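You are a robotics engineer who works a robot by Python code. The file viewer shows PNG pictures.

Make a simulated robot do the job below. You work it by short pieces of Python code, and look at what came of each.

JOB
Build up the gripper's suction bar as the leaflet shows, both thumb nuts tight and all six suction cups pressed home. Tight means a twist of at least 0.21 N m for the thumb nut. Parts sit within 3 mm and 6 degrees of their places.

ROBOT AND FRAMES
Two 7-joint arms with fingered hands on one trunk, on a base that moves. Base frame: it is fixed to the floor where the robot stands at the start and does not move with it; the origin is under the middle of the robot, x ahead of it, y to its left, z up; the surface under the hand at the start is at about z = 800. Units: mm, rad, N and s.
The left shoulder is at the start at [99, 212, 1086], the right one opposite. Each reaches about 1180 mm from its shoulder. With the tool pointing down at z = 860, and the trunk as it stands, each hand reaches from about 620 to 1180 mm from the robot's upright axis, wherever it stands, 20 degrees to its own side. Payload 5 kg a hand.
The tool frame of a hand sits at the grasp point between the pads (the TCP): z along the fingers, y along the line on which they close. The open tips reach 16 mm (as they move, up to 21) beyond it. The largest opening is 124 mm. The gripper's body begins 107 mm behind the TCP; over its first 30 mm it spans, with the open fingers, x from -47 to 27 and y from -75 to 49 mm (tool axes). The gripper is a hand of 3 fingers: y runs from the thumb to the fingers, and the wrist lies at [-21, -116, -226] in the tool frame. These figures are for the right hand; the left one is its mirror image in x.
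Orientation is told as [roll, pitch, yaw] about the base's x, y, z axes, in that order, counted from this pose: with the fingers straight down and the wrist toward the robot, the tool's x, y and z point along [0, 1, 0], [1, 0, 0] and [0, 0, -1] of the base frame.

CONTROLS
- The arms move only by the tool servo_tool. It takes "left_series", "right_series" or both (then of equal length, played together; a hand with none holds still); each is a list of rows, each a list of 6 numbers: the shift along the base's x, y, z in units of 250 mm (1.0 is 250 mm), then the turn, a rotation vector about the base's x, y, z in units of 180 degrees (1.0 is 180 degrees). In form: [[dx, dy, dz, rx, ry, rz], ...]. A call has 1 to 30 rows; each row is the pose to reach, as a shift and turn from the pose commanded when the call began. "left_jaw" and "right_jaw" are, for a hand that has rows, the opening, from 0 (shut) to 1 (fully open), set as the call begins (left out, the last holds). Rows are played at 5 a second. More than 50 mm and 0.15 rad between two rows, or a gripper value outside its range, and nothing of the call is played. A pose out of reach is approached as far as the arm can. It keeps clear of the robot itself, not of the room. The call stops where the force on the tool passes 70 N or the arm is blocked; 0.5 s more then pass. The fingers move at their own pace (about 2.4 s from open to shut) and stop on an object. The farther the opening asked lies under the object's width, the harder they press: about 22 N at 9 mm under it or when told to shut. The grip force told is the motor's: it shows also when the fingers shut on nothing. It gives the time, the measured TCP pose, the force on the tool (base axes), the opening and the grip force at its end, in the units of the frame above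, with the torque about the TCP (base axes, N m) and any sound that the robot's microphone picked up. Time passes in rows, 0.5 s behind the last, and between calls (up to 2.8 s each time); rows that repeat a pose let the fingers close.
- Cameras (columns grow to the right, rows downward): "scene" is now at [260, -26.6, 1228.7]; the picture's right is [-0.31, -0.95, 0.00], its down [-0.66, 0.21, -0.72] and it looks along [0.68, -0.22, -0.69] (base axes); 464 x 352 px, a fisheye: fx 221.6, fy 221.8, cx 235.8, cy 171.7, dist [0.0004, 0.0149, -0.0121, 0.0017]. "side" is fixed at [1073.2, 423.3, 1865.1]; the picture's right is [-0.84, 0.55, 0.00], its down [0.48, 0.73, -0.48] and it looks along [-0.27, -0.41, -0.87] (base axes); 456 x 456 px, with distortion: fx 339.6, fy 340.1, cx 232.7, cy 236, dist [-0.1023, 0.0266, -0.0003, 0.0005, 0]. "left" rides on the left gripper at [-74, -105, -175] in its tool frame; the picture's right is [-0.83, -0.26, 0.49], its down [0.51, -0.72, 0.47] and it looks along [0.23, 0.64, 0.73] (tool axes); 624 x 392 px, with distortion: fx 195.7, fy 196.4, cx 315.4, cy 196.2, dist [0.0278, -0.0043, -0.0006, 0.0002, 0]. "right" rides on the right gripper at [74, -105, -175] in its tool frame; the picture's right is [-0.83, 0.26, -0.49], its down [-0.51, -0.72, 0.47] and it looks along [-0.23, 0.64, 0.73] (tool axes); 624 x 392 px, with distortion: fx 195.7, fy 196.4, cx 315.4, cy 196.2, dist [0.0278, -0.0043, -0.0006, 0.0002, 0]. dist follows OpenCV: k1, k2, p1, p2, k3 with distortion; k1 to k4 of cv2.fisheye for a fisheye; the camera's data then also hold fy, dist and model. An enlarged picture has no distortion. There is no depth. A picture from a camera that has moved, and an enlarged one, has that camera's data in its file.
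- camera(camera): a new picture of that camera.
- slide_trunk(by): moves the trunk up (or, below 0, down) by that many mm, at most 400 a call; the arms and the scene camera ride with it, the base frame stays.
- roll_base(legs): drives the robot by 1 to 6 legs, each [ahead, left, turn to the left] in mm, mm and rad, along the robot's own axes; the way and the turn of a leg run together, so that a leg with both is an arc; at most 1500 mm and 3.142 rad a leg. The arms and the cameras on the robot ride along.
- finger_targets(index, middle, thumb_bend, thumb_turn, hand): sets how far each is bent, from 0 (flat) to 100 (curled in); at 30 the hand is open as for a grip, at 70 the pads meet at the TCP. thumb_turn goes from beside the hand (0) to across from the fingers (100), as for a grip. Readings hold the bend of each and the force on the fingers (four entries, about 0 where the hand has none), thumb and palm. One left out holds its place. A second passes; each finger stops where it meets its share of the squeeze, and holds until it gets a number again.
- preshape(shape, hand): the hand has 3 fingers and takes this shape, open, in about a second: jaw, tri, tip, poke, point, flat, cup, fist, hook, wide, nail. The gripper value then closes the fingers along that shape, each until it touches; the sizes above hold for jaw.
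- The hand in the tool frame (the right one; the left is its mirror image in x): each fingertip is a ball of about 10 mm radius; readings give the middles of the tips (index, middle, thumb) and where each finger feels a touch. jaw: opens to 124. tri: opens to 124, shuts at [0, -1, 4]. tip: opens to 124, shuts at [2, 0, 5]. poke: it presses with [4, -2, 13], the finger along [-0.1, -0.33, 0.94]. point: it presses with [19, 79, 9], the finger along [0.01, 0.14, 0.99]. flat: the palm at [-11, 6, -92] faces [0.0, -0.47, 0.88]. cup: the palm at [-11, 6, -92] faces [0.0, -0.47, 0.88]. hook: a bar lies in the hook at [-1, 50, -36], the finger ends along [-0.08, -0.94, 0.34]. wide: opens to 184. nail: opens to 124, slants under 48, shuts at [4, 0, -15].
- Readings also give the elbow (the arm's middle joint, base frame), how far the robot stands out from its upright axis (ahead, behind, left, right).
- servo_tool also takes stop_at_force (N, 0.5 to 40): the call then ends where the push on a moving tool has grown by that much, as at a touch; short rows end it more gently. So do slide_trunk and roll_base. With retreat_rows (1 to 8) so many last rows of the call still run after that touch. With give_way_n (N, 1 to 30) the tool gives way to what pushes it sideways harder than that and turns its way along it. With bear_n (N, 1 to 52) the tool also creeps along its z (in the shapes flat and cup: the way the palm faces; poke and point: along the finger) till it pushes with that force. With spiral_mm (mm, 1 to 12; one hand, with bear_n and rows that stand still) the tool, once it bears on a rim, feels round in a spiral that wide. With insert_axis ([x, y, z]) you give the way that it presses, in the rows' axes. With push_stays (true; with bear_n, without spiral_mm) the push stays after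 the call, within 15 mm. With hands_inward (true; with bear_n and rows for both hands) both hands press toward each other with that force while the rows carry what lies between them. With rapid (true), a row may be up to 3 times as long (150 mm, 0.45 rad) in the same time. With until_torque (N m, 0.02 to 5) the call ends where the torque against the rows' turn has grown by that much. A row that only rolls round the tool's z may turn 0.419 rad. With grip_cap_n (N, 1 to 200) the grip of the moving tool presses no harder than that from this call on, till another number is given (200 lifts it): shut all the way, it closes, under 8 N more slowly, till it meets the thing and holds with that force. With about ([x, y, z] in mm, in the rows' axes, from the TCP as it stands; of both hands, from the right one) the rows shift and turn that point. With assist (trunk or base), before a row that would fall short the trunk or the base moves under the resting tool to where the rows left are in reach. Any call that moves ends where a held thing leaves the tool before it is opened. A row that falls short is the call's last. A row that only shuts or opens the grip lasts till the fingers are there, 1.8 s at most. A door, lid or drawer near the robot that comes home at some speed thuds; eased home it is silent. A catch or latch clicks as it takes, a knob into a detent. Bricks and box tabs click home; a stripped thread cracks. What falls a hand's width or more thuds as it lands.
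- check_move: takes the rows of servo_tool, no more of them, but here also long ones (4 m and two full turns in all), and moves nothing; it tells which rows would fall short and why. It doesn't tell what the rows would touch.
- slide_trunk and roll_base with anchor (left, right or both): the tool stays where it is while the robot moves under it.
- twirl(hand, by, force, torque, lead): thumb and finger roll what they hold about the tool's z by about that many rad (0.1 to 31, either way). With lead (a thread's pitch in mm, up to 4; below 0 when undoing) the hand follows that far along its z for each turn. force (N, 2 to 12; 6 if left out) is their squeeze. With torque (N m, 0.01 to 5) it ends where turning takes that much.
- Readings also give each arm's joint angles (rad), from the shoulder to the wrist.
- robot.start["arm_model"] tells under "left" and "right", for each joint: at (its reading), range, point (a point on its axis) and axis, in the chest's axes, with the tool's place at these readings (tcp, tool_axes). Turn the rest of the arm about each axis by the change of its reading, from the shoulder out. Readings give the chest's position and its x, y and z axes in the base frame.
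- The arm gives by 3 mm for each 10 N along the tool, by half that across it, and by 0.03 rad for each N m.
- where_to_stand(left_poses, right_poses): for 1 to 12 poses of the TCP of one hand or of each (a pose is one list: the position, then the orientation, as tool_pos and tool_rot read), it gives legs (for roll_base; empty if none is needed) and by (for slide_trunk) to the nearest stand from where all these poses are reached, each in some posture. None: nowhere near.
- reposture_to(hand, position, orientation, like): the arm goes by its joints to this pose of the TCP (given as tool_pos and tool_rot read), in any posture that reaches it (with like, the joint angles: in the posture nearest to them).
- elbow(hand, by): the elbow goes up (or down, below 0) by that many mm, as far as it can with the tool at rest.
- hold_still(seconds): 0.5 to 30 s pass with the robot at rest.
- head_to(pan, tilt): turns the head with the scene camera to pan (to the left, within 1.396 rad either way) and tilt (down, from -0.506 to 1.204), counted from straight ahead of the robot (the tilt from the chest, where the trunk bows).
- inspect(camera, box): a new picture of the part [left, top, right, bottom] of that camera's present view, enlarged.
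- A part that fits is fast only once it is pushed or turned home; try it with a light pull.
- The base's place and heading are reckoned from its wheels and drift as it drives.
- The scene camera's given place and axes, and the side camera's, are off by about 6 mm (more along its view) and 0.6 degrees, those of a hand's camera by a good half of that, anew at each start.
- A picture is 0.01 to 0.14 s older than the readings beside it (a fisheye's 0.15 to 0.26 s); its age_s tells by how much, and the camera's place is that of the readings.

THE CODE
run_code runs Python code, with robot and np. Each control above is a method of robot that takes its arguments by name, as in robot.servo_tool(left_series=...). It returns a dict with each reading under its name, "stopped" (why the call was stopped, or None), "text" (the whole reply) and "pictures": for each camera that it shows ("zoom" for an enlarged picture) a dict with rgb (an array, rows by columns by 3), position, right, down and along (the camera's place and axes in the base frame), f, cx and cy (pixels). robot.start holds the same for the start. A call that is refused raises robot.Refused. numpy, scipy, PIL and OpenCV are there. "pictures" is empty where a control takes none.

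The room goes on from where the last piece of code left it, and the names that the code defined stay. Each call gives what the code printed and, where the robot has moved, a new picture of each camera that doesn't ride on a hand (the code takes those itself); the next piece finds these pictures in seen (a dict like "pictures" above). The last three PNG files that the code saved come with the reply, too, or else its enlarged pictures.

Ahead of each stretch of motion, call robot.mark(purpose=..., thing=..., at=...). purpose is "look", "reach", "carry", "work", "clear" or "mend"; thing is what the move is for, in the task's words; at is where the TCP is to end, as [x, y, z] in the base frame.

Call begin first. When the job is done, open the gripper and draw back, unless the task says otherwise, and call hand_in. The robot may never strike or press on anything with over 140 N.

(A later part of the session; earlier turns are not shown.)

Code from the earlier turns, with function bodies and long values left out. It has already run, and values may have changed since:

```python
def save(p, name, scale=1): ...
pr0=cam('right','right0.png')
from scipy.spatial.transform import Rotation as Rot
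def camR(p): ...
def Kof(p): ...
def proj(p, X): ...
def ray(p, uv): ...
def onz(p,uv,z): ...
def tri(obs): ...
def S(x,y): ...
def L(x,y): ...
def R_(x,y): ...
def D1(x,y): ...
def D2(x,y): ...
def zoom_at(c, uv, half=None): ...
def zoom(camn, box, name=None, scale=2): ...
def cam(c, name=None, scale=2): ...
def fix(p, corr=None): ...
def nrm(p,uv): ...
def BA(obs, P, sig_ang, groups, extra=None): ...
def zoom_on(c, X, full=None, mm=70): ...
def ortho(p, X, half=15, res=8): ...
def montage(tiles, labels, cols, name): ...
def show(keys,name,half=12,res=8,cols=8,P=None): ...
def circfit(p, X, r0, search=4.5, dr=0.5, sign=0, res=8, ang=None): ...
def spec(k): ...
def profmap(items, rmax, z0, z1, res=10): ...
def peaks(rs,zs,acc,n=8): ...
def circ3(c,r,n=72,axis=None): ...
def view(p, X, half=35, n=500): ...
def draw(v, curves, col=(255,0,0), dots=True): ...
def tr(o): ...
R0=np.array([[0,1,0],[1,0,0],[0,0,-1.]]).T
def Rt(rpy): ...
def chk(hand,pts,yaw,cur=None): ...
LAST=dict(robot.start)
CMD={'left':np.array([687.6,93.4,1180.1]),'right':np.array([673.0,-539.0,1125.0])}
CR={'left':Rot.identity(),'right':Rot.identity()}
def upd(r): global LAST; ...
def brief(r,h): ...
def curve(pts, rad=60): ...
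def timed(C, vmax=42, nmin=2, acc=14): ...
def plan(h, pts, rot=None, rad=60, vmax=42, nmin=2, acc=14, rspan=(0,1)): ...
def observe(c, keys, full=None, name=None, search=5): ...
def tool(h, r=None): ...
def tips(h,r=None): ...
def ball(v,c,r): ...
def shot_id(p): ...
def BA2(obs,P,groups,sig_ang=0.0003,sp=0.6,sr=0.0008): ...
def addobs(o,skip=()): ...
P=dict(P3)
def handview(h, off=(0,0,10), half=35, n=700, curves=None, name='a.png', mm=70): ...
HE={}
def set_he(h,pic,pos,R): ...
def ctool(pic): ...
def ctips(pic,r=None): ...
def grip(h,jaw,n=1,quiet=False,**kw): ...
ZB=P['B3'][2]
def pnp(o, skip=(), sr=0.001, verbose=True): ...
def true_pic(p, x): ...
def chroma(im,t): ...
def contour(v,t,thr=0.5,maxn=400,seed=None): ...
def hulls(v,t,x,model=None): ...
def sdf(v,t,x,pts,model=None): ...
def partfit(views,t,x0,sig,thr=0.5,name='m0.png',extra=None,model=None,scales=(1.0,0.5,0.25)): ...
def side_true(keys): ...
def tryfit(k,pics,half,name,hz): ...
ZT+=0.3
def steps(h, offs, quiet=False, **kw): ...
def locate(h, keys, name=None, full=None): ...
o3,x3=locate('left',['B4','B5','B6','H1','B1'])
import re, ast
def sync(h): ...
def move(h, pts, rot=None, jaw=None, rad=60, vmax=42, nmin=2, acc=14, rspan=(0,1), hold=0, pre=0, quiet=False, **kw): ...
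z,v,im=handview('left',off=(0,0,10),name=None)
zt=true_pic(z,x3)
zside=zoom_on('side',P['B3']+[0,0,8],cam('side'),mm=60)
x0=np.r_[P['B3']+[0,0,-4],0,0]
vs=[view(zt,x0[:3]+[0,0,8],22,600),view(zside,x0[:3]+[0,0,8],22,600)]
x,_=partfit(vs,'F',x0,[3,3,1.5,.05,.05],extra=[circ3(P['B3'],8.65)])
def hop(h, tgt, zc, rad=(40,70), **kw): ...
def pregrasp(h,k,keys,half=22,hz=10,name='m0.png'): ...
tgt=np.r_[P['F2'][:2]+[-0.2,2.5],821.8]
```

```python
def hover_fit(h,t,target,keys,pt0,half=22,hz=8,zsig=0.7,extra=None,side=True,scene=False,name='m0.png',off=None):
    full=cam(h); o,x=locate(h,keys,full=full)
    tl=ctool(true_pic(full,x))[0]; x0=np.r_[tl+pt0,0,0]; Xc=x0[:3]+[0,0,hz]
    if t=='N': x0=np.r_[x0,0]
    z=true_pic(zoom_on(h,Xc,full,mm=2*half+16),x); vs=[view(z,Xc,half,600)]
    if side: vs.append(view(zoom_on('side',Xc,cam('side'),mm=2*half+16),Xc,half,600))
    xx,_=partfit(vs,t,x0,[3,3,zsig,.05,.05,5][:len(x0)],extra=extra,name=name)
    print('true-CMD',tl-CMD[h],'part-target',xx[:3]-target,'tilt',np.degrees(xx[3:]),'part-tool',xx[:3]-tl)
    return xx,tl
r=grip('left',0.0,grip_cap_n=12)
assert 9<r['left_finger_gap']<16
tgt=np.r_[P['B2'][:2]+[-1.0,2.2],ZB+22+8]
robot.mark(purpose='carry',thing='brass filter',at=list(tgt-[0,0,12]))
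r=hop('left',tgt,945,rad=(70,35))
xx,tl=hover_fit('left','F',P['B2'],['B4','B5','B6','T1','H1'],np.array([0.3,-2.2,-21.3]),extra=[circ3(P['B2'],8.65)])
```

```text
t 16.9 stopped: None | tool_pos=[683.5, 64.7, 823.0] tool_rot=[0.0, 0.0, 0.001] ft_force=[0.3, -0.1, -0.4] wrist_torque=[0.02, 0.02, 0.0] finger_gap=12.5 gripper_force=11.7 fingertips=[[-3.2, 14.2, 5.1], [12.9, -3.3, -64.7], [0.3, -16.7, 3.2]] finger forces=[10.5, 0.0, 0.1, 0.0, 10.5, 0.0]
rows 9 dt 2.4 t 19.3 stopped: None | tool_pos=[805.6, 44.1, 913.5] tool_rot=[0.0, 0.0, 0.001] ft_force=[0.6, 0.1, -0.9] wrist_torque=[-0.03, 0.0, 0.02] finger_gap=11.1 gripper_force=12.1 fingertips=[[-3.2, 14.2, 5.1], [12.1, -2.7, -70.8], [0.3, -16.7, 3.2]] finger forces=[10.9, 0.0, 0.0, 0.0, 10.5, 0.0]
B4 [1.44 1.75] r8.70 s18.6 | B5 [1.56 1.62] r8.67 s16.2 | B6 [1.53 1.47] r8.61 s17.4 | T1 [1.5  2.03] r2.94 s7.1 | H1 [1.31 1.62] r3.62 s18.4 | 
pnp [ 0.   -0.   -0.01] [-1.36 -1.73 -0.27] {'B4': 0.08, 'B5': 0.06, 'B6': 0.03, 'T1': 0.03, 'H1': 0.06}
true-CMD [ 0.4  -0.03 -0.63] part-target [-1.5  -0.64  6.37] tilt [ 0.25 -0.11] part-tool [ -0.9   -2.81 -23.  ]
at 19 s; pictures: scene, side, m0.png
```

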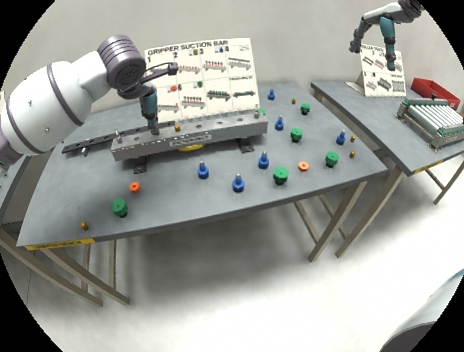

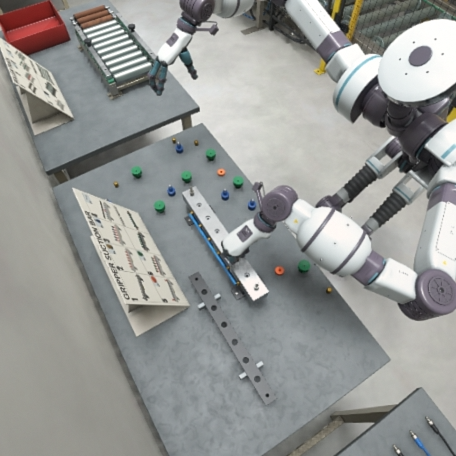

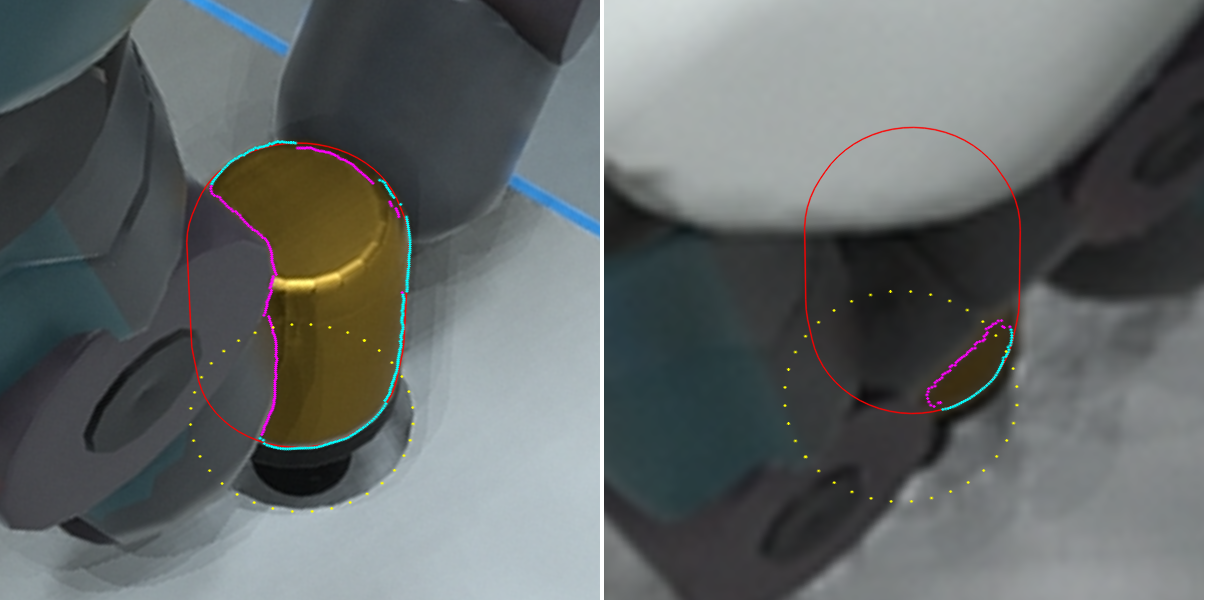

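```python
def lower(h,dxy,dz,stop=5,**kw):
    d=np.r_[dxy,0]; n=max(3,int(np.ceil(dz/3.2))+1); u=np.arange(1,n+1)/n; s=np.sin(u*np.pi/2)*0.7+0.3*u
    offs=[d*min(1,(i+1)/1.3)+[0,0,-dz*s[i]*(0.6 if i==0 else 1)] for i in range(n)]
    r=steps(h,offs,stop_at_force=stop,**kw)
    if r['stopped']: sync(h)
    return r
def seated(h,t,target,keys,dz,half=22,hz=8,extra=None,side=True):
    full=cam(h); o,x=locate(h,keys,full=full); tl=ctool(true_pic(full,x))[0]
    x0=np.r_[target+[0,0,dz],0,0]; Xc=x0[:3]+[0,0,hz]
    if t=='N': x0=np.r_[x0,0]
    z=true_pic(zoom_on(h,Xc,full,mm=2*half+16),x); vs=[view(z,Xc,half,600)]
    if side: vs.append(view(zoom_on('side',Xc,cam('side'),mm=2*half+16),Xc,half,600))
    xx,_=partfit(vs,t,x0,[.6,.6,3,.05,.05,5][:len(x0)],extra=extra)
    print('true-CMD',tl-CMD[h],'part-target',xx[:3]-target,'tilt',np.degrees(xx[3:]),'part-tool',xx[:3]-tl)
    return xx,tl
r=lower('left',[1.65,0.75],11.0)
xx,tl=seated('left','F',P['B2'],['B4','B5','B6','T1','H1'],-4,extra=[circ3(P['B2'],8.65)])
```

```text
t 20.7 stopped: None | tool_pos=[805.7, 45.1, 902.3] tool_rot=[0.0, 0.0, 0.001] ft_force=[-0.1, 0.3, -0.4] wrist_torque=[-0.03, -0.02, 0.01] finger_gap=11.0 gripper_force=12.1 fingertips=[[-3.2, 14.2, 5.1], [12.1, -2.7, -70.8], [0.3, -16.7, 3.2]] finger forces=[10.8, 0.0, 0.0, 0.0, 10.6, 0.0]
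   mean None touch [[-2.7, 6.4, 5.5], None, [-1.7, -8.7, 3.3]] cmd [806.28  45.52 902.45]
B4 [1.34 1.  ] r8.70 s19.0 | B5 [1.38 0.81] r8.67 s17.0 | B6 [1.31 0.56] r8.61 s16.6 | T1 [1.59 1.94] r2.97 s6.3 | H1 [1.06 1.  ] r3.59 s19.1 | 
pnp [0. 0. 0.] [-1.05 -1.11 -0.52] {'B4': 0.04, 'B5': 0.04, 'B6': 0.06, 'H1': 0.03}
true-CMD [ 0.33 -0.52 -0.62] part-target [ 0.4  -0.25 -5.  ] tilt [ 0.16 -0.17] part-tool [ -0.58  -2.69 -23.37]
at 21 s; pictures: scene, side, m0.png
```

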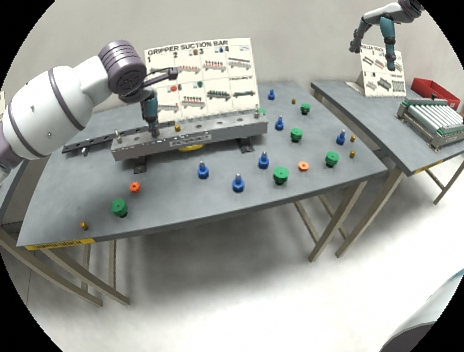

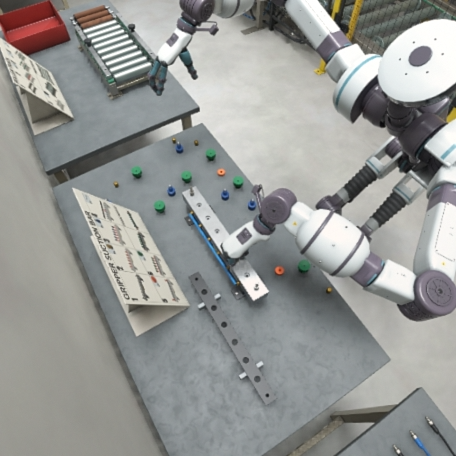

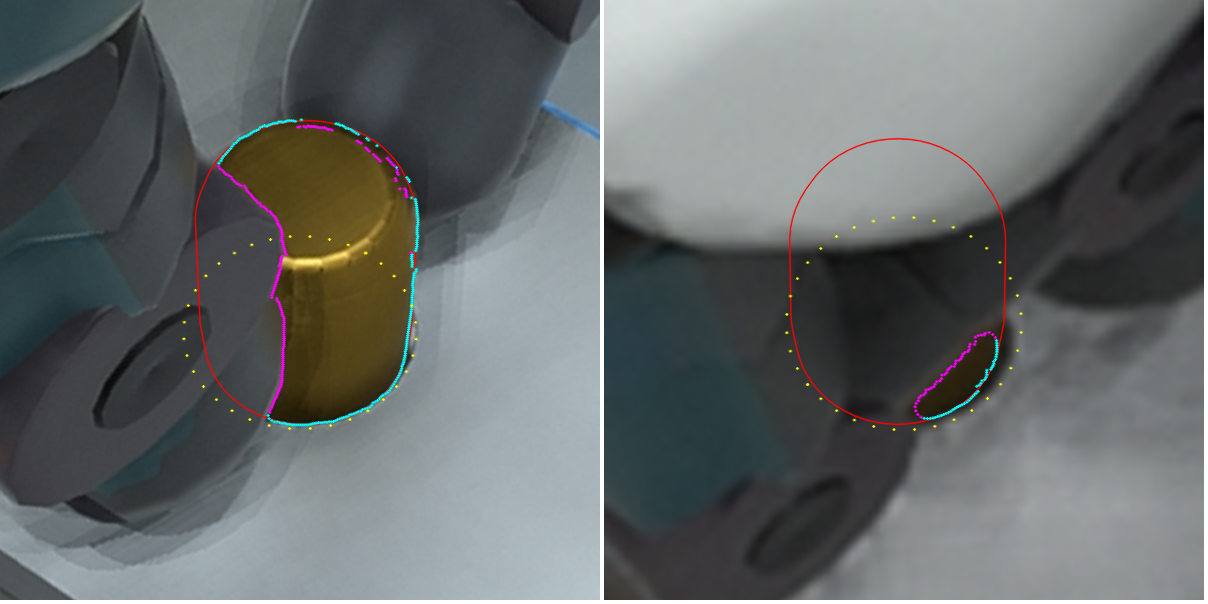

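```python
tgt=np.r_[P['F1'][:2]+[-0.2,2.2],821.5]
robot.mark(purpose='reach',thing='brass filter',at=list(tgt))
r=hop('left',tgt,950,rad=(32,70),jaw=0.27,pre=3)
pt=pregrasp('left','F1',['N1','C1','H1','H2','H3'])
```

```text
rows 17 dt 4.9 t 25.6 stopped: None | tool_pos=[589.6, 276.4, 822.7] tool_rot=[0.0, 0.0, 0.001] ft_force=[-1.1, -0.3, -1.3] wrist_torque=[-0.03, 0.0, -0.02] finger_gap=32.6 gripper_force=0.1 fingertips=[[-0.9, 26.2, 5.2], [13.8, -4.5, -55.6], [-0.1, -26.9, 2.8]] finger forces=[0.1, 0.0, 0.0, 0.0, 0.0, 0.1]
N1 [ 3.12 -0.69] r4.34 s17.0 | C1 [ 2.88 -0.25] r20.13 s12.9 | 
pnp [ 0.   -0.    0.02] [-1.66 -0.03 -1.38] {'N1': 0.1, 'C1': 0.11}
true-CMD [-0.45  0.25 -0.34] part-map [-0.28 -0.3   0.01] part-tool [  0.37  -2.75 -22.19]
at 26 s; pictures: scene, side, m0.png
```

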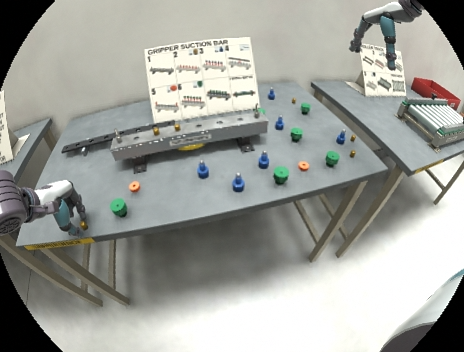

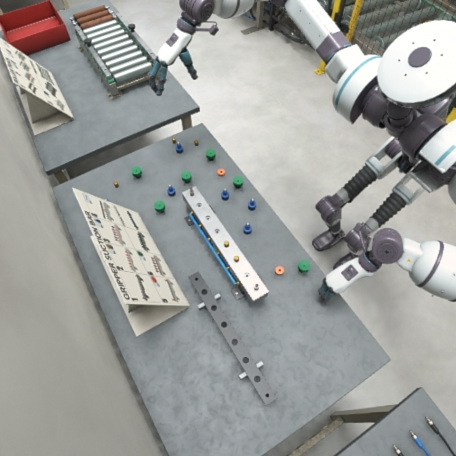

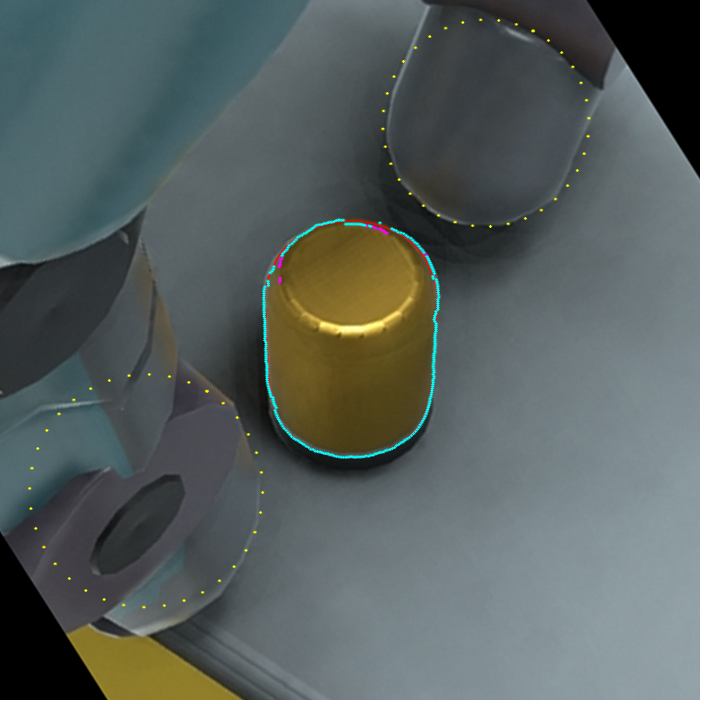

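```python
r=grip('left',0.0,grip_cap_n=12)
assert 9<r['left_finger_gap']<16
tgt=np.r_[P['B1'][:2]+[0.0,2.7],ZB+23+7.5]
robot.mark(purpose='carry',thing='brass filter',at=list(tgt-[0,0,12]))
r=hop('left',tgt,962,rad=(90,40))
xx,tl=hover_fit('left','F',P['B1'],['B4','B5','B6','T1','H1','N1'],np.array([-0.3,-2.6,-22.5]),extra=[circ3(P['B1'],8.65)])
```

```text
t 27.3 stopped: None | tool_pos=[589.4, 276.4, 822.8] tool_rot=[0.0, 0.0, 0.001] ft_force=[0.1, 0.8, 0.2] wrist_torque=[-0.02, 0.02, 0.0] finger_gap=12.1 gripper_force=12.1 fingertips=[[-2.8, 11.0, 5.1], [12.9, -4.8, -64.6], [-0.3, -19.0, 3.1]] finger forces=[11.0, 0.1, 0.0, 0.0, 10.8, 0.1]
rows 13 dt 3.1 t 30.4 stopped: None | tool_pos=[807.0, 107.4, 914.6] tool_rot=[0.0, 0.0, 0.001] ft_force=[-0.4, -0.7, 0.3] wrist_torque=[0.02, 0.02, 0.01] finger_gap=9.9 gripper_force=12.2 fingertips=[[-3.6, 11.5, 4.6], [12.2, -3.6, -70.9], [-0.6, -18.1, 2.9]] finger forces=[10.4, 0.0, 0.0, 0.0, 10.3, 0.1]
B4 [ 1.28 -0.53] r8.70 s15.8 | B5 [ 1.28 -0.88] r8.64 s17.4 | T1 [ 4.91 -2.28] r2.43 s1.2 | H1 [ 0.84 -0.44] r3.62 s18.6 | N1 [0.75 0.25] r4.37 s12.9 | 
pnp [ 0.    0.   -0.01] [-0.81  0.08 -0.9 ] {'B4': 0.02, 'B5': 0.04, 'H1': 0.05, 'N1': 0.03}
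true-CMD [ 0.23 -0.1   0.69] part-target [-3.03 -0.5   8.67] tilt [0.76 1.42] part-tool [ -3.25  -3.1  -22.5 ]
at 30 s; pictures: scene, side, m0.png
```

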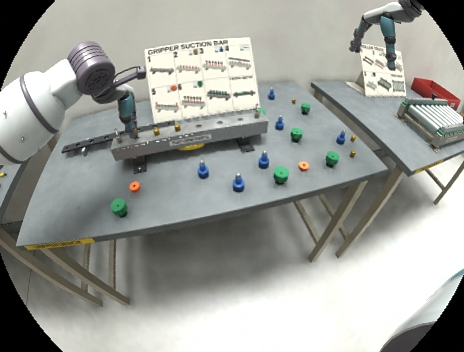

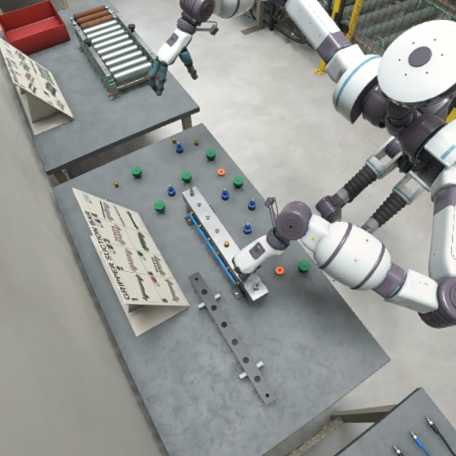

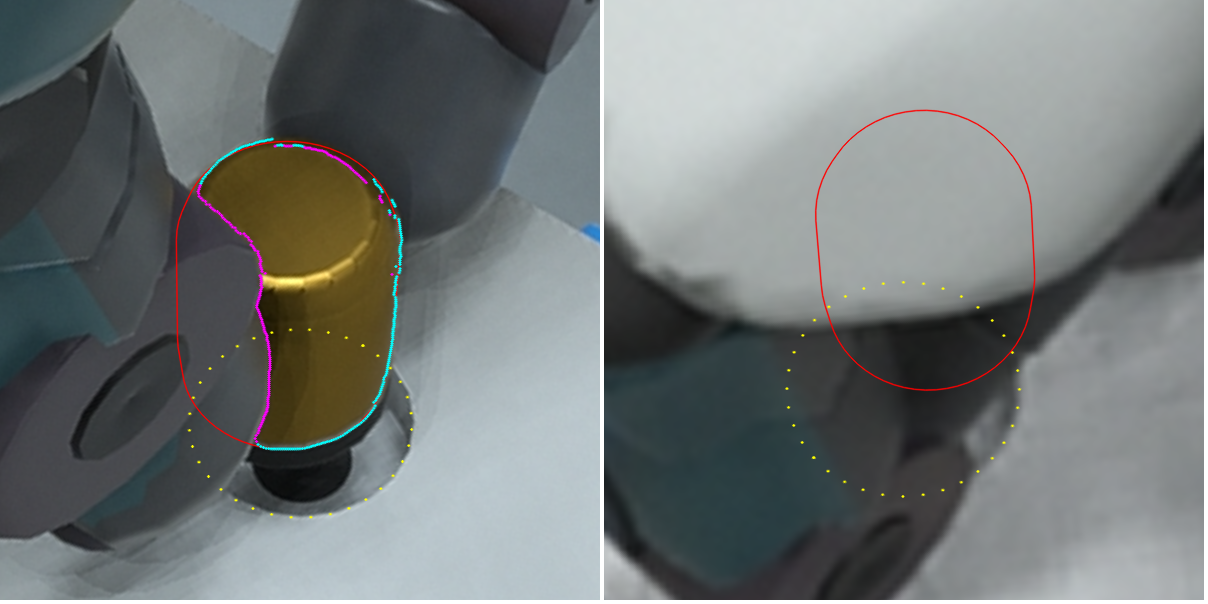

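```python
r=lower('left',[2.9,0.45],12.9)
xx,tl=seated('left','F',P['B1'],['B4','B5','H1','N1'],-4,extra=[circ3(P['B1'],8.65)],side=False)
```

```text
t 31.9 stopped: None | tool_pos=[810.3, 108.2, 902.8] tool_rot=[0.0, 0.0, 0.001] ft_force=[-0.4, 0.0, 1.0] wrist_torque=[0.01, -0.02, 0.01] finger_gap=9.9 gripper_force=12.0 fingertips=[[-3.6, 11.5, 4.6], [12.2, -3.6, -70.9], [-0.6, -18.1, 2.9]] finger forces=[11.7, 0.1, 0.0, 0.0, 10.5, 0.1]
   mean None touch [[-3.7, 5.8, 7.6], None, [-1.6, -10.3, 2.5]] cmd [810.46 107.86 901.05]
B4 [0.28 1.47] r8.64 s15.4 | B5 [0.31 1.53] r8.58 s17.7 | H1 [0.53 1.31] r3.62 s18.6 | N1 [0.38 1.19] r4.34 s12.5 | 
pnp [-0.01 -0.01 -0.02] [-0.45 -1.2   0.26] {'B4': 0.04, 'B5': 0.01, 'H1': 0.07, 'N1': 0.04}
true-CMD [0.17 0.09 0.23] part-target [-0.18  0.03 -4.69] tilt [0.27 1.61] part-tool [ -3.25  -3.21 -22.51]
at 32 s; pictures: scene, side, m0.png
```

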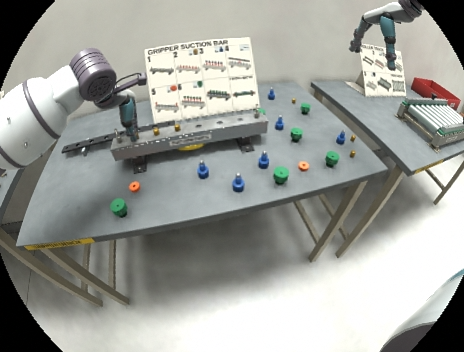

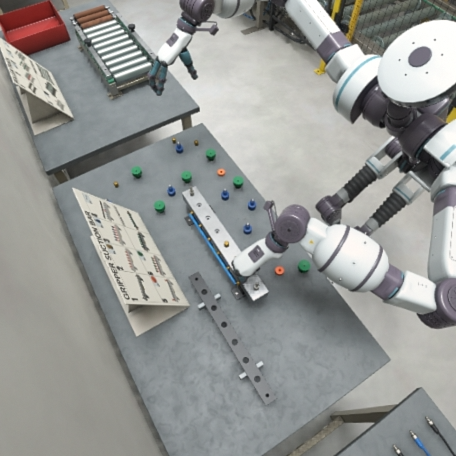

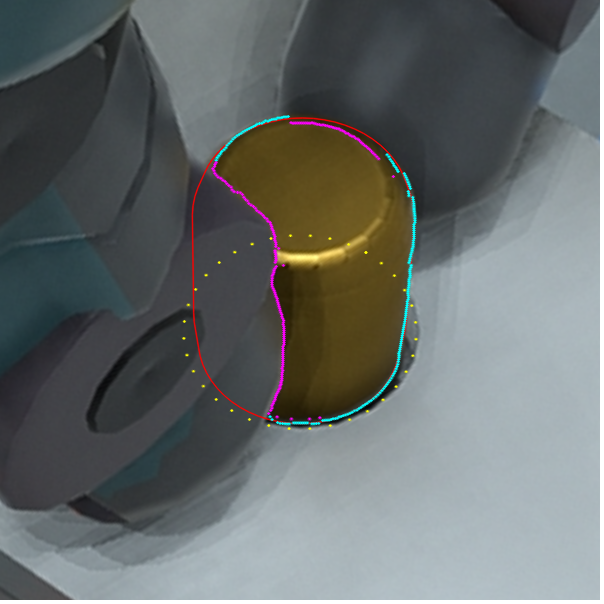

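```python
park=np.array([750.,250.,1000.])
robot.mark(purpose='clear',thing='brass filter',at=list(park))
c0=CMD['left'].copy()
r=move('left',[[c0[0],c0[1],985],park],rad=45,jaw=0.27,pre=1)
sync('right')
X=P['F4']; tgt=np.array([X[0],X[1]-2.4,872.])
robot.mark(purpose='reach',thing='brass filter',at=[X[0],X[1]-2.4,822.])
r=upd(robot.preshape(shape='tip',hand='right'))
r=move('right',[tgt+[0,0,90],tgt],jaw=0.3,rad=90)
pr=cam('right','a.png')
o4=observe('right',['F4','F5','H4','C3','N2','C2','C4','H5','H3','B6','T2','C5'],pr,'m0.png',search=7)
```

```text
rows 10 dt 3.6 t 35.5 stopped: None | tool_pos=[749.0, 250.6, 999.4] tool_rot=[0.0, -0.002, 0.001] ft_force=[0.4, 1.1, 0.3] wrist_torque=[-0.01, 0.02, -0.01] finger_gap=34.3 gripper_force=0.1 fingertips=[[-0.9, 26.9, 5.3], [12.7, -4.0, -57.3], [0.4, -27.9, 3.2]] finger forces=[0.1, 0.1, 0.2, 0.1, 0.1, 0.1]
sync right [ 673.   -539.07 1124.33] spread [1.07 2.17 0.87]
rows 10 dt 2.6 t 39.0 stopped: None | tool_pos=[626.4, -539.4, 872.6] tool_rot=[-0.001, -0.002, 0.001] ft_force=[-0.2, -0.2, -0.2] wrist_torque=[0.03, 0.03, -0.01] finger_gap=35.2 gripper_force=0.1 fingertips=[[1.0, 28.7, 4.4], [-12.6, -3.3, -56.8], [0.0, -28.7, 3.0]] finger forces=[0.0, 0.0, 0.0, 0.0, 0.1, 0.0]
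F4 [0.31 0.  ] r5.97 s12.5 | F5 [5.69 6.25] r6.24 s0.9 | H4 [6.44 4.97] r3.41 s3.2 | C3 [0.34 0.28] r20.01 s13.9 | N2 [0.28 0.66] r4.37 s17.5 | C4 [0.44 0.34] r19.95 s12.8 | H5 [0.56 0.69] r4.07 s8.3 | H3 [0.72 1.22] r3.98 s10.7 | C5 [-0.38  0.38] r19.86 s12.4 |
at 39 s; pictures: scene, side, a.png, m0.png
```

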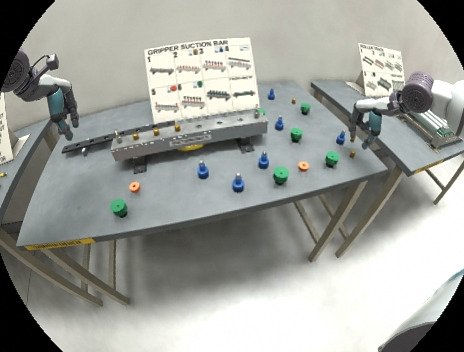

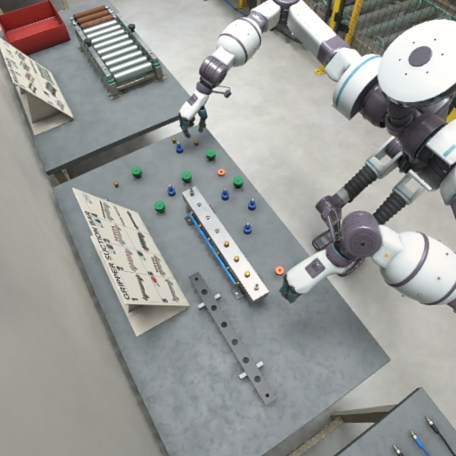

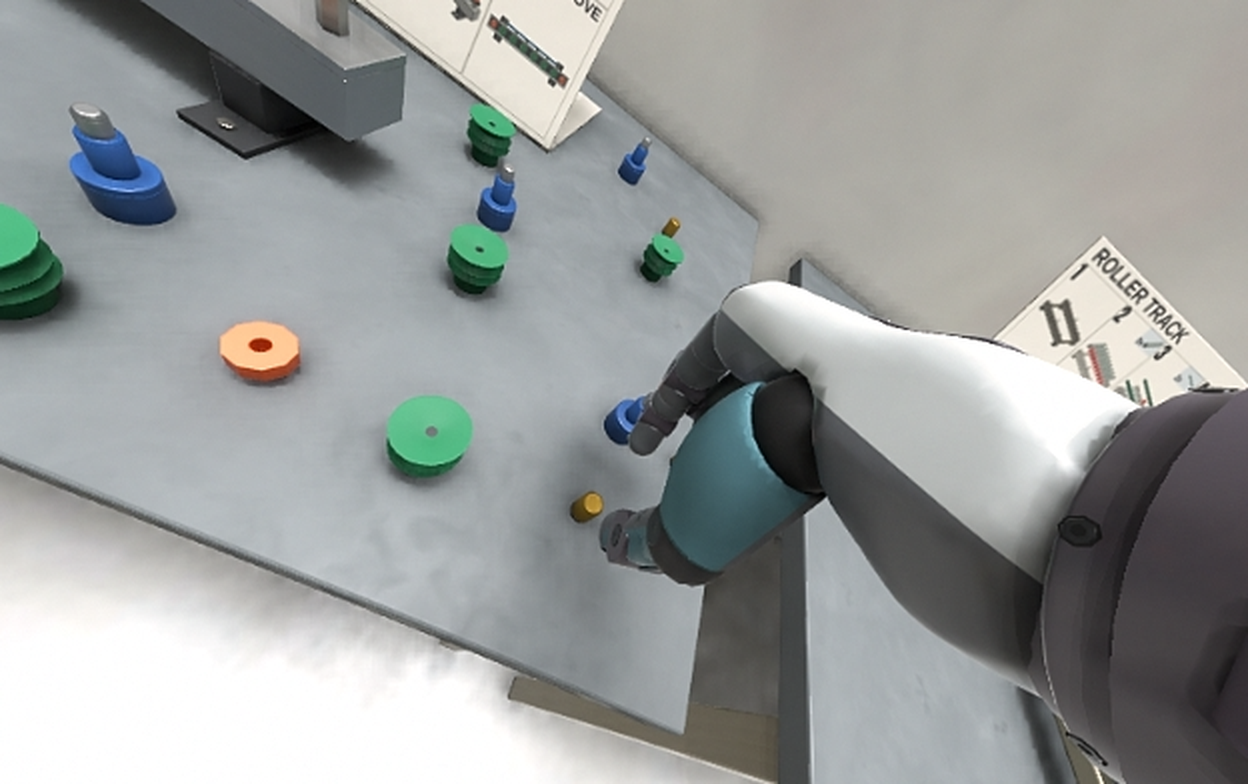

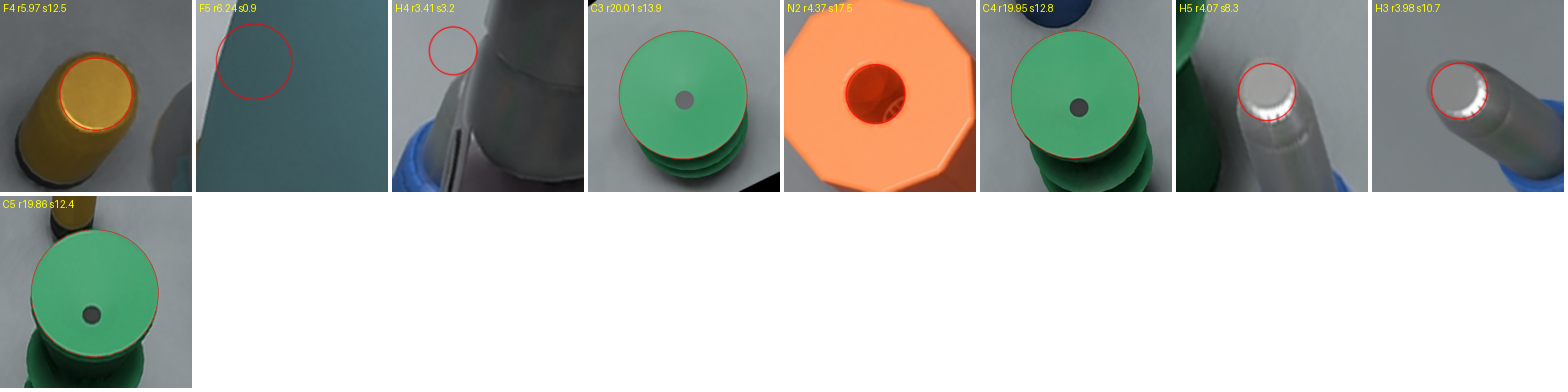

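```python
for k in ('F5','H4'): o4.pop(k)
x4=pnp(o4)
print(pr['position']-CMD['right'],pr0['position']-np.array([673.,-539.07,1124.33]))
Rc=camR(pr); Rn=Rt([0,0,0.0]); 
HE['right']=(Rc@(-(Rt(LAST['right_tool_rot'])@np.array([74,-105,-175.]))+np.array([1.2,0,0.3])), Rc@Rt(LAST['right_tool_rot']))
zt=true_pic(pr,x4); print('true-CMD',ctool(zt)[0]-CMD['right'],np.degrees(Rot.from_matrix(ctool(zt)[1]@R0.T).as_rotvec()))
tp=ctips(zt); mid=(tp[0]+tp[2])/2
z=true_pic(zoom_on('right',mid,pr,mm=100),x4); v=view(z,mid,45,750)
T=[draw(v,[ball(v,tp[0],10),ball(v,tp[0],9.3),ball(v,tp[2],10),ball(v,tp[0],.3),ball(v,tp[2],.3)])]
tl=ctool(zt)[0]
zs=zoom_on('scene',tl+[0,0,20],cam('scene'),mm=170); vv=view(zs,tl+[0,0,20],85,750)
grid=[np.array([tl+[a,0,b] for b in np.linspace(-20,100,61)]) for a in (40,60,80)]+[np.array([tl+[a,0,b] for a in np.linspace(-80,80,81)]) for b in (0,30,60)]
T.append(draw(vv,grid+[ball(vv,t_,10) for t_ in tp]))
montage(T,['',''],2,'m0.png'); ZR=z
```

```text
pnp [-0.07 -0.09 -0.02] [-0.41  0.03 -0.7 ] {'F4': 0.12, 'C3': 0.05, 'N2': 0.03, 'C4': 0.09, 'H5': 0.22, 'H3': 0.14, 'C5': 0.23}
[-105.79   73.81  176.4 ] [-105.9    73.37  175.87]
true-CMD [ 0.68 -0.47  1.54] [-0.12 -0.21  0.04]
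at 39 s; pictures: m0.png
```

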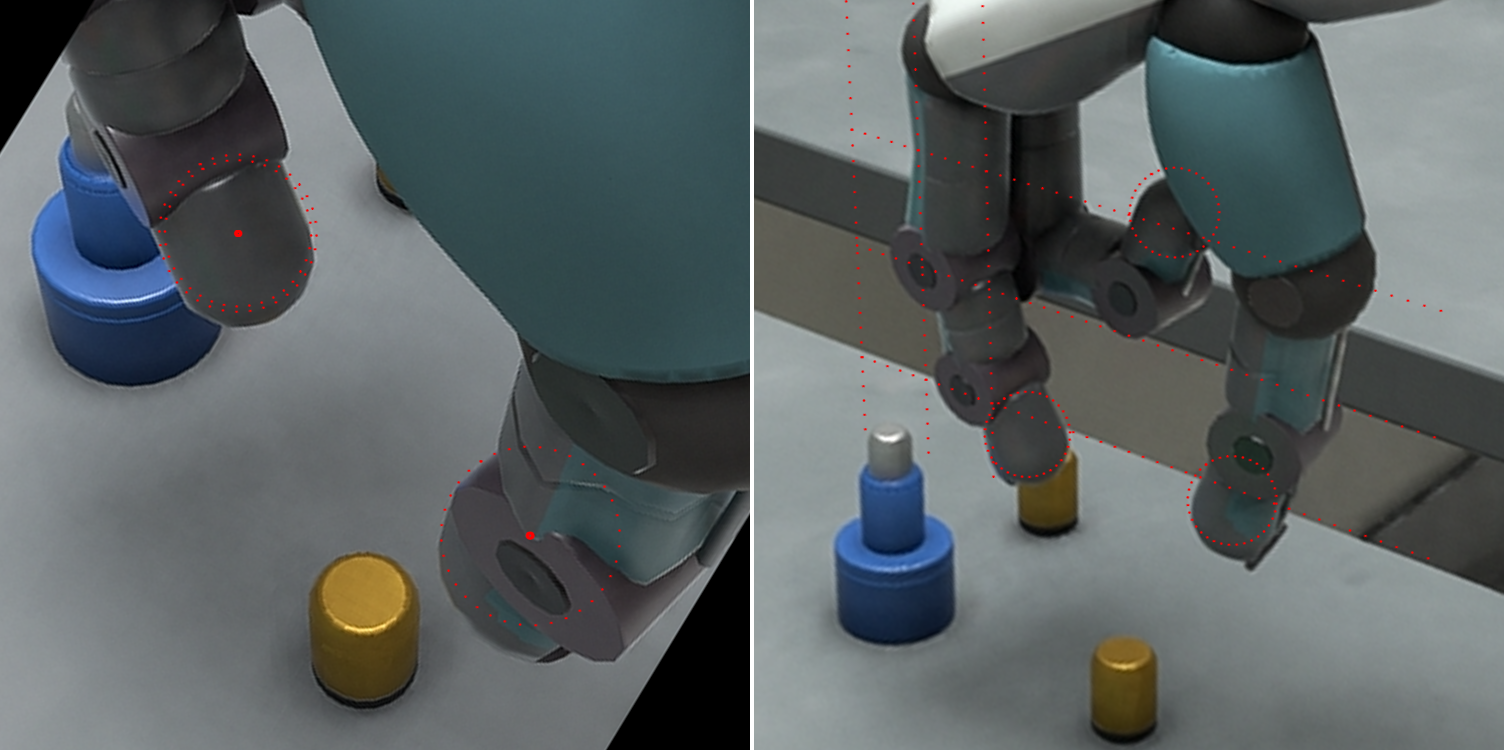

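```python
t_,Rm=HE['right']; HE['right']=(t_+Rc@np.array([0,0,-2.2]),Rm)
tl=ctool(zt)[0]; print(tl-CMD['right'])
want=np.r_[P['F4'][:2]+[0.3,-2.5],ZT+22.3]
r=move('right',[CMD['right']+want-tl],jaw=0.27)
pt=pregrasp('right','F4',['C3','N2','C4','H3'])
```

```text
[ 0.69 -0.47 -0.66]
rows 4 dt 1.4 t 40.4 stopped: None | tool_pos=[626.9, -538.7, 821.4] tool_rot=[-0.001, -0.002, 0.001] ft_force=[0.0, 1.0, -0.8] wrist_torque=[0.01, -0.03, -0.02] finger_gap=32.3 gripper_force=0.1 fingertips=[[0.9, 26.7, 5.3], [-12.6, -3.3, -56.8], [0.8, -28.0, 3.9]] finger forces=[0.1, 0.0, 0.0, 0.0, 0.0, 0.0]
C3 [ 2.47 -0.88] r20.10 s14.1 | N2 [ 2.38 -0.28] r4.37 s17.7 | C4 [ 3.25 -0.5 ] r20.07 s14.0 | 
pnp [ 0.   -0.   -0.01] [-1.83  1.02 -1.04] {'C3': 0.07, 'N2': 0.03, 'C4': 0.03}
true-CMD [ 1.1   0.14 -1.69] part-map [-0.38  0.25  0.  ] part-tool [ -1.09   2.14 -21.26]
at 40 s; pictures: scene, side, m0.png
```

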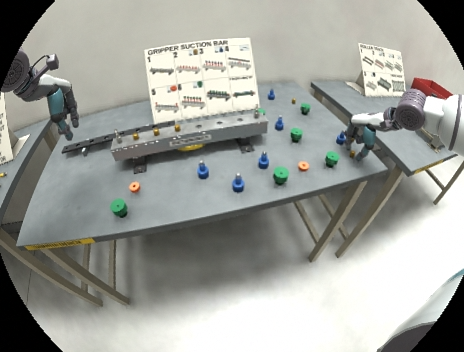

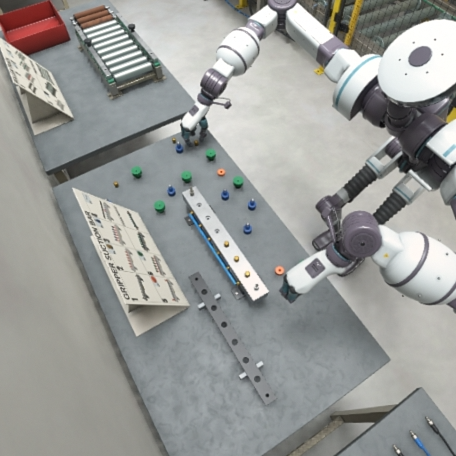

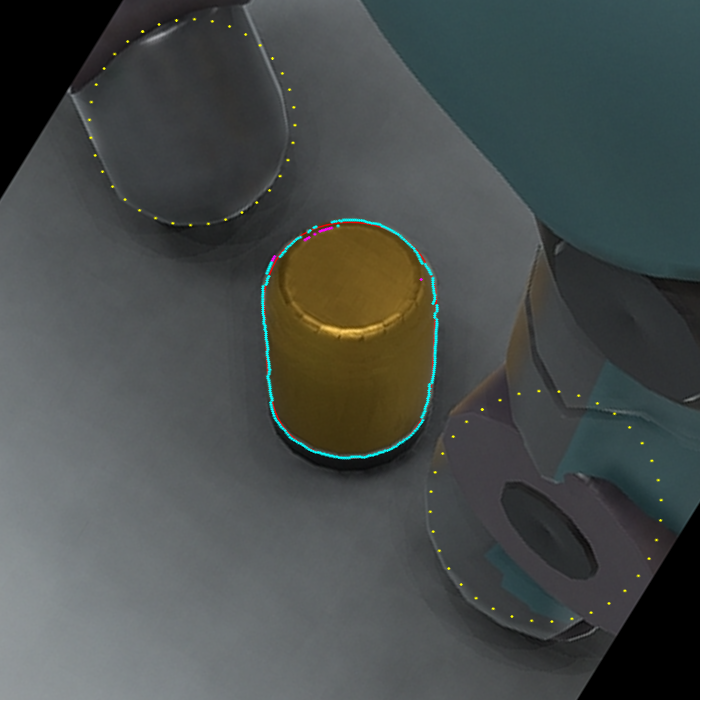

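```python
def mid_of(h):
    ft=np.array(LAST[h+'_fingertips']); m=(ft[0]+ft[2])/2; return np.array([m[1],m[0]])
r=grip('right',0.0,grip_cap_n=12)
assert 9<r['right_finger_gap']<16
m=mid_of('right')+[0.3,0.8]
tgt=np.r_[P['B4'][:2]-m-[1.2,0],ZB+22+9]
robot.mark(purpose='carry',thing='brass filter',at=list(tgt-[0,0,12]))
r=hop('right',tgt,968,rad=(90,45))
xx,tl=hover_fit('right','F',P['B4'],['B5','B6','T2','H1','H2','H3','T1'],np.r_[mid_of('right')+[0.3,0.8],-21.5],extra=[circ3(P['B4'],8.65)])
```

```text
t 41.6 stopped: None | tool_pos=[625.2, -539.0, 821.1] tool_rot=[-0.001, -0.002, 0.001] ft_force=[0.2, 0.5, 0.8] wrist_torque=[0.01, 0.0, -0.03] finger_gap=11.1 gripper_force=12.0 fingertips=[[3.5, 13.4, 5.4], [-13.0, -5.3, -59.4], [0.2, -18.1, 3.2]] finger forces=[9.0, 0.1, 0.1, 0.0, 9.2, 0.0]
rows 19 dt 4.6 t 46.2 stopped: None | tool_pos=[802.6, -83.6, 915.3] tool_rot=[-0.001, -0.002, 0.001] ft_force=[-0.2, 0.3, 0.3] wrist_torque=[0.03, -0.01, 0.01] finger_gap=10.0 gripper_force=12.0 fingertips=[[3.5, 13.4, 5.4], [-12.1, -1.8, -71.3], [0.2, -18.1, 3.2]] finger forces=[10.5, 0.0, 0.1, 0.1, 10.4, 0.0]
B5 [ 2.91 -3.69] r8.07 s2.2 | B6 [ 0.5  -3.22] r8.64 s18.4 | T2 [ 0.75 -3.72] r2.97 s8.7 | H1 [-0.34 -2.69] r3.44 s18.7 | T1 [ 0.34 -0.84] r2.97 s8.4 | 
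pnp [-0.01 -0.02 -0.07] [ 0.23  2.31 -1.19] {'B6': 0.01, 'T2': 0.11, 'H1': 0.14, 'T1': 0.05}
true-CMD [ 0.67  0.76 -0.78] part-target [-0.63  0.61  8.94] tilt [-0.22  1.49] part-tool [ -2.15   2.51 -21.28]
at 46 s; pictures: scene, side, m0.png
```

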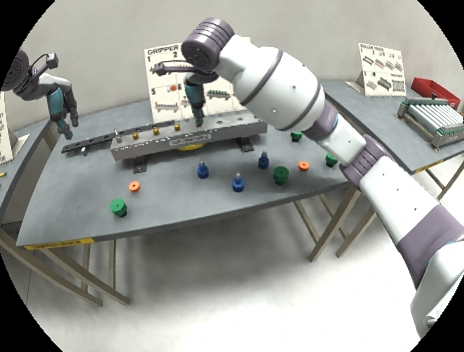

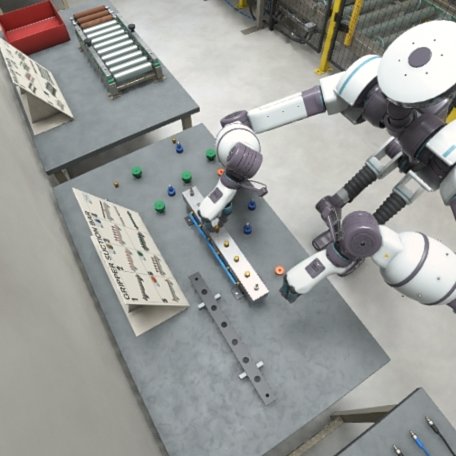

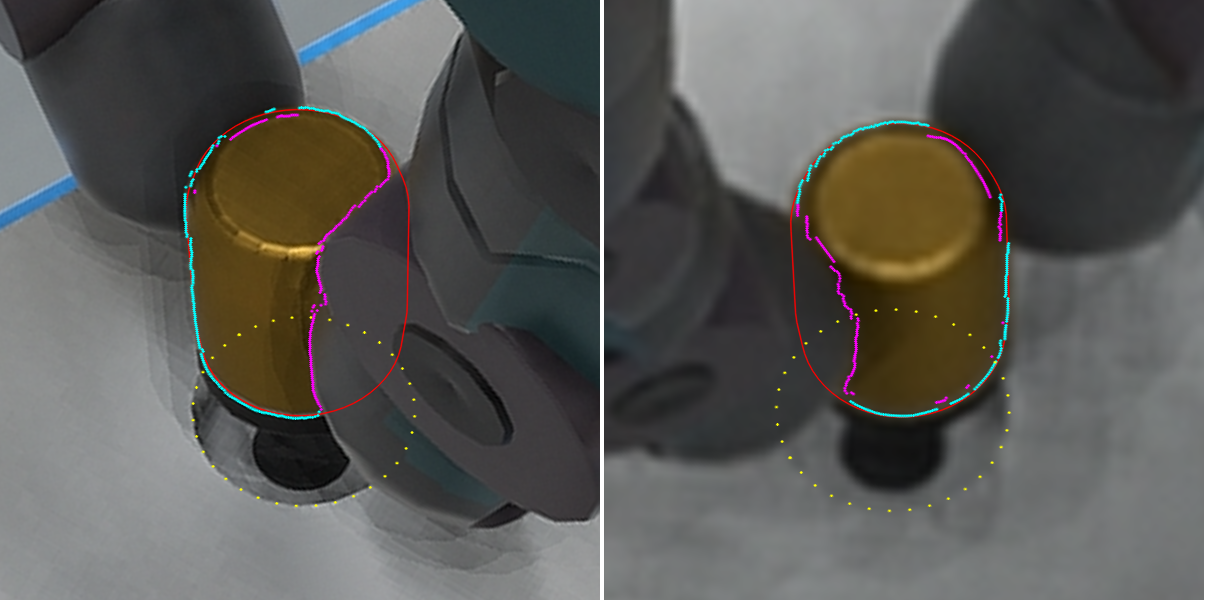

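```python
r=lower('right',[0.6,-0.6],12.5)
xx,tl=seated('right','F',P['B4'],['B6','T2','H1','T1'],-4,extra=[circ3(P['B4'],8.65)])
```

```text
t 47.6 stopped: None | tool_pos=[803.3, -84.5, 901.9] tool_rot=[-0.001, -0.002, 0.001] ft_force=[0.6, 0.0, -0.6] wrist_torque=[0.02, -0.02, -0.01] finger_gap=10.0 gripper_force=12.2 fingertips=[[3.5, 13.4, 5.4], [-12.1, -1.8, -71.3], [0.2, -18.1, 3.2]] finger forces=[10.4, 0.1, 0.0, 0.0, 10.5, 0.0]
   mean None touch [[1.6, 6.2, 4.9], None, [0.7, -9.2, 4.4]] cmd [803.44 -84.91 901.95]
B6 [ 1.19 -3.19] r8.58 s18.6 | T2 [-3.38  5.19] r2.46 s8.7 | H1 [ 0.84 -3.41] r3.44 s18.2 | T1 [ 0.62 -2.88] r2.97 s8.1 | 
pnp [-0.09  0.06 -0.03] [-0.43  3.62  0.19] {'B6': 0.61, 'T2': 4.29, 'H1': 0.26, 'T1': 0.2}
true-CMD [ 1.51  1.06 -0.54] part-target [ 0.7   0.47 -3.13] tilt [0.03 1.18] part-tool [ -2.25   2.66 -21.09]
at 48 s; pictures: scene, side, m0.png
```

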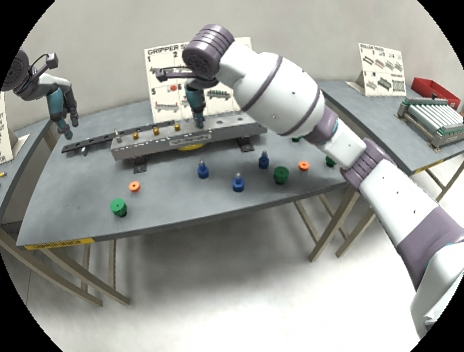

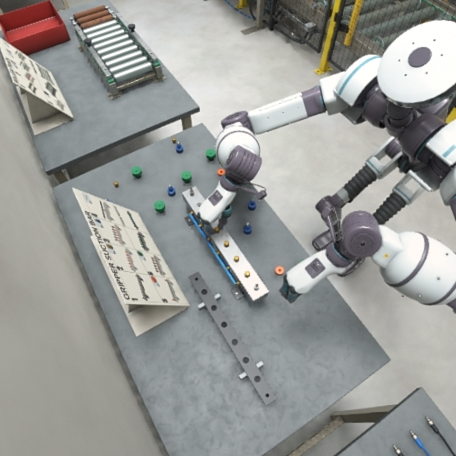

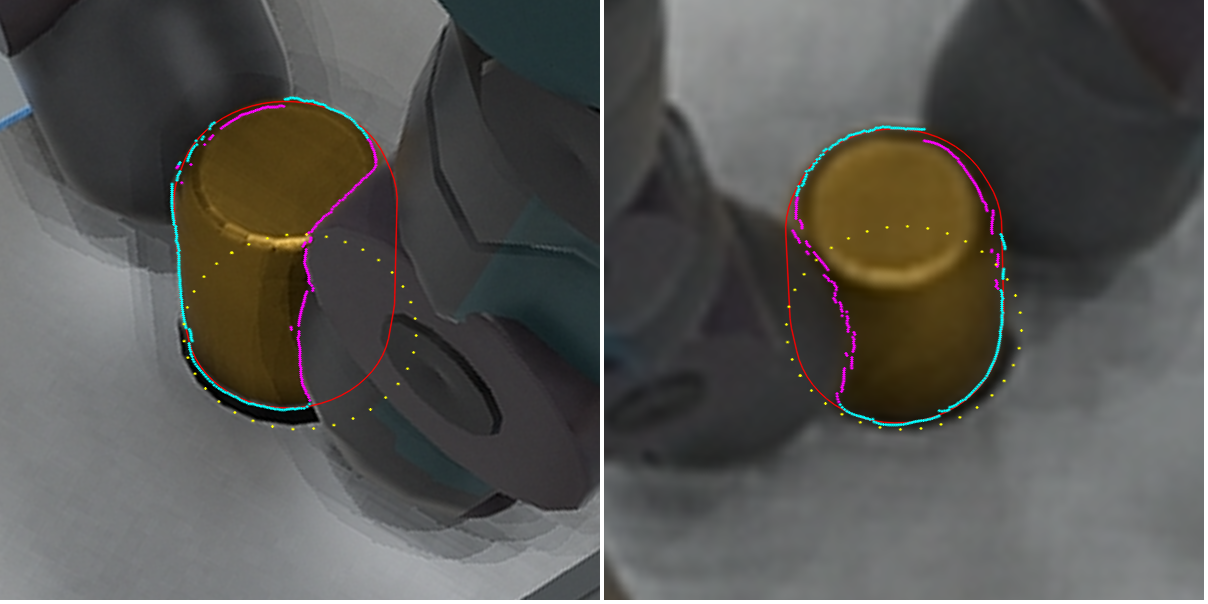

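```python
def pnp_res(o,x):
    ks=list(o); q=fix(o[ks[0]]['p'])
    D=Rot.from_rotvec(x[:3]).apply(np.array([ray(fix(o[k]['p']),o[k]['uv']) for k in ks])); X=np.array([P[k] for k in ks])
    return dict(zip(ks,np.linalg.norm(np.cross(X-q['position']-x[3:],D),axis=1)))
def locate(h, keys, name=None, full=None):
    o=observe(h,keys,full,name,search=6); o={k:f for k,f in o.items() if f['s']>7 and abs(f['r']-spec(k)[0])<0.42}
    while True:
        x=pnp(o,verbose=False); e=pnp_res(o,x); k=max(e,key=e.get)
        if e[k]<0.4 or len(o)<=2: break
        o.pop(k)
    x=pnp(o); return o,x
tgt=np.r_[P['F5'][:2]+[-0.2,-2.3],822.5]
robot.mark(purpose='reach',thing='brass filter',at=list(tgt))
r=hop('right',tgt,965,rad=(45,70),jaw=0.27,pre=1)
pt=pregrasp('right','F5',['H4','C3','N2','C4','C5','H5'])
def top_check(ks,zrel,c='side',r0=5.9,sign=-1):
    full=cam(c); T=[]
    for k in ks:
        X=P[k]+[0,0,zrel]; z=zoom_on(c,X,full,mm=40); f=circfit(z,X,r0,sign=sign); T.append(view(z,X-[0,0,8],25,300)['rgb']); print(k,(f['X']-X)[:2],round(f['s'],1),end=' | ')
    montage(T,ks,len(ks),'b.png')
top_check(['B1','B2','B3','B4'],16.3)
```

```text
rows 21 dt 6.0 t 53.6 stopped: None | tool_pos=[699.2, -604.6, 822.5] tool_rot=[-0.001, -0.002, 0.001] ft_force=[0.0, 0.6, -0.2] wrist_torque=[0.0, 0.04, 0.03] finger_gap=36.4 gripper_force=0.1 fingertips=[[0.8, 26.2, 5.1], [-11.7, -4.2, -56.9], [0.4, -27.3, 3.0]] finger forces=[0.0, 0.0, 0.0, 0.0, 0.0, 0.1]
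H4 [ 1.22 -1.  ] r3.77 s15.4 | C3 [ 0.34 -0.34] r20.10 s9.5 | C4 [1.19 0.  ] r20.07 s14.4 | C5 [ 2.22 -0.72] r20.07 s12.8 | H5 [2.66 0.84] r4.13 s13.4 | 
pnp [ 0.02 -0.01 -0.03] [-0.34  0.89 -1.06] {'H4': 0.1, 'C3': 0.05, 'C4': 0.03, 'C5': 0.02}
true-CMD [ 1.81 -1.07 -1.3 ] part-map [-0.39  0.11  0.  ] part-tool [ -2.     3.48 -22.23]
B1 [-0.41  1.06] 14.3 | B2 [0.62 0.25] 13.3 | B3 [0.28 0.16] 13.1 | B4 [ 0.25 -0.12] 12.4 |
at 54 s; pictures: scene, side, m0.png, b.png
```

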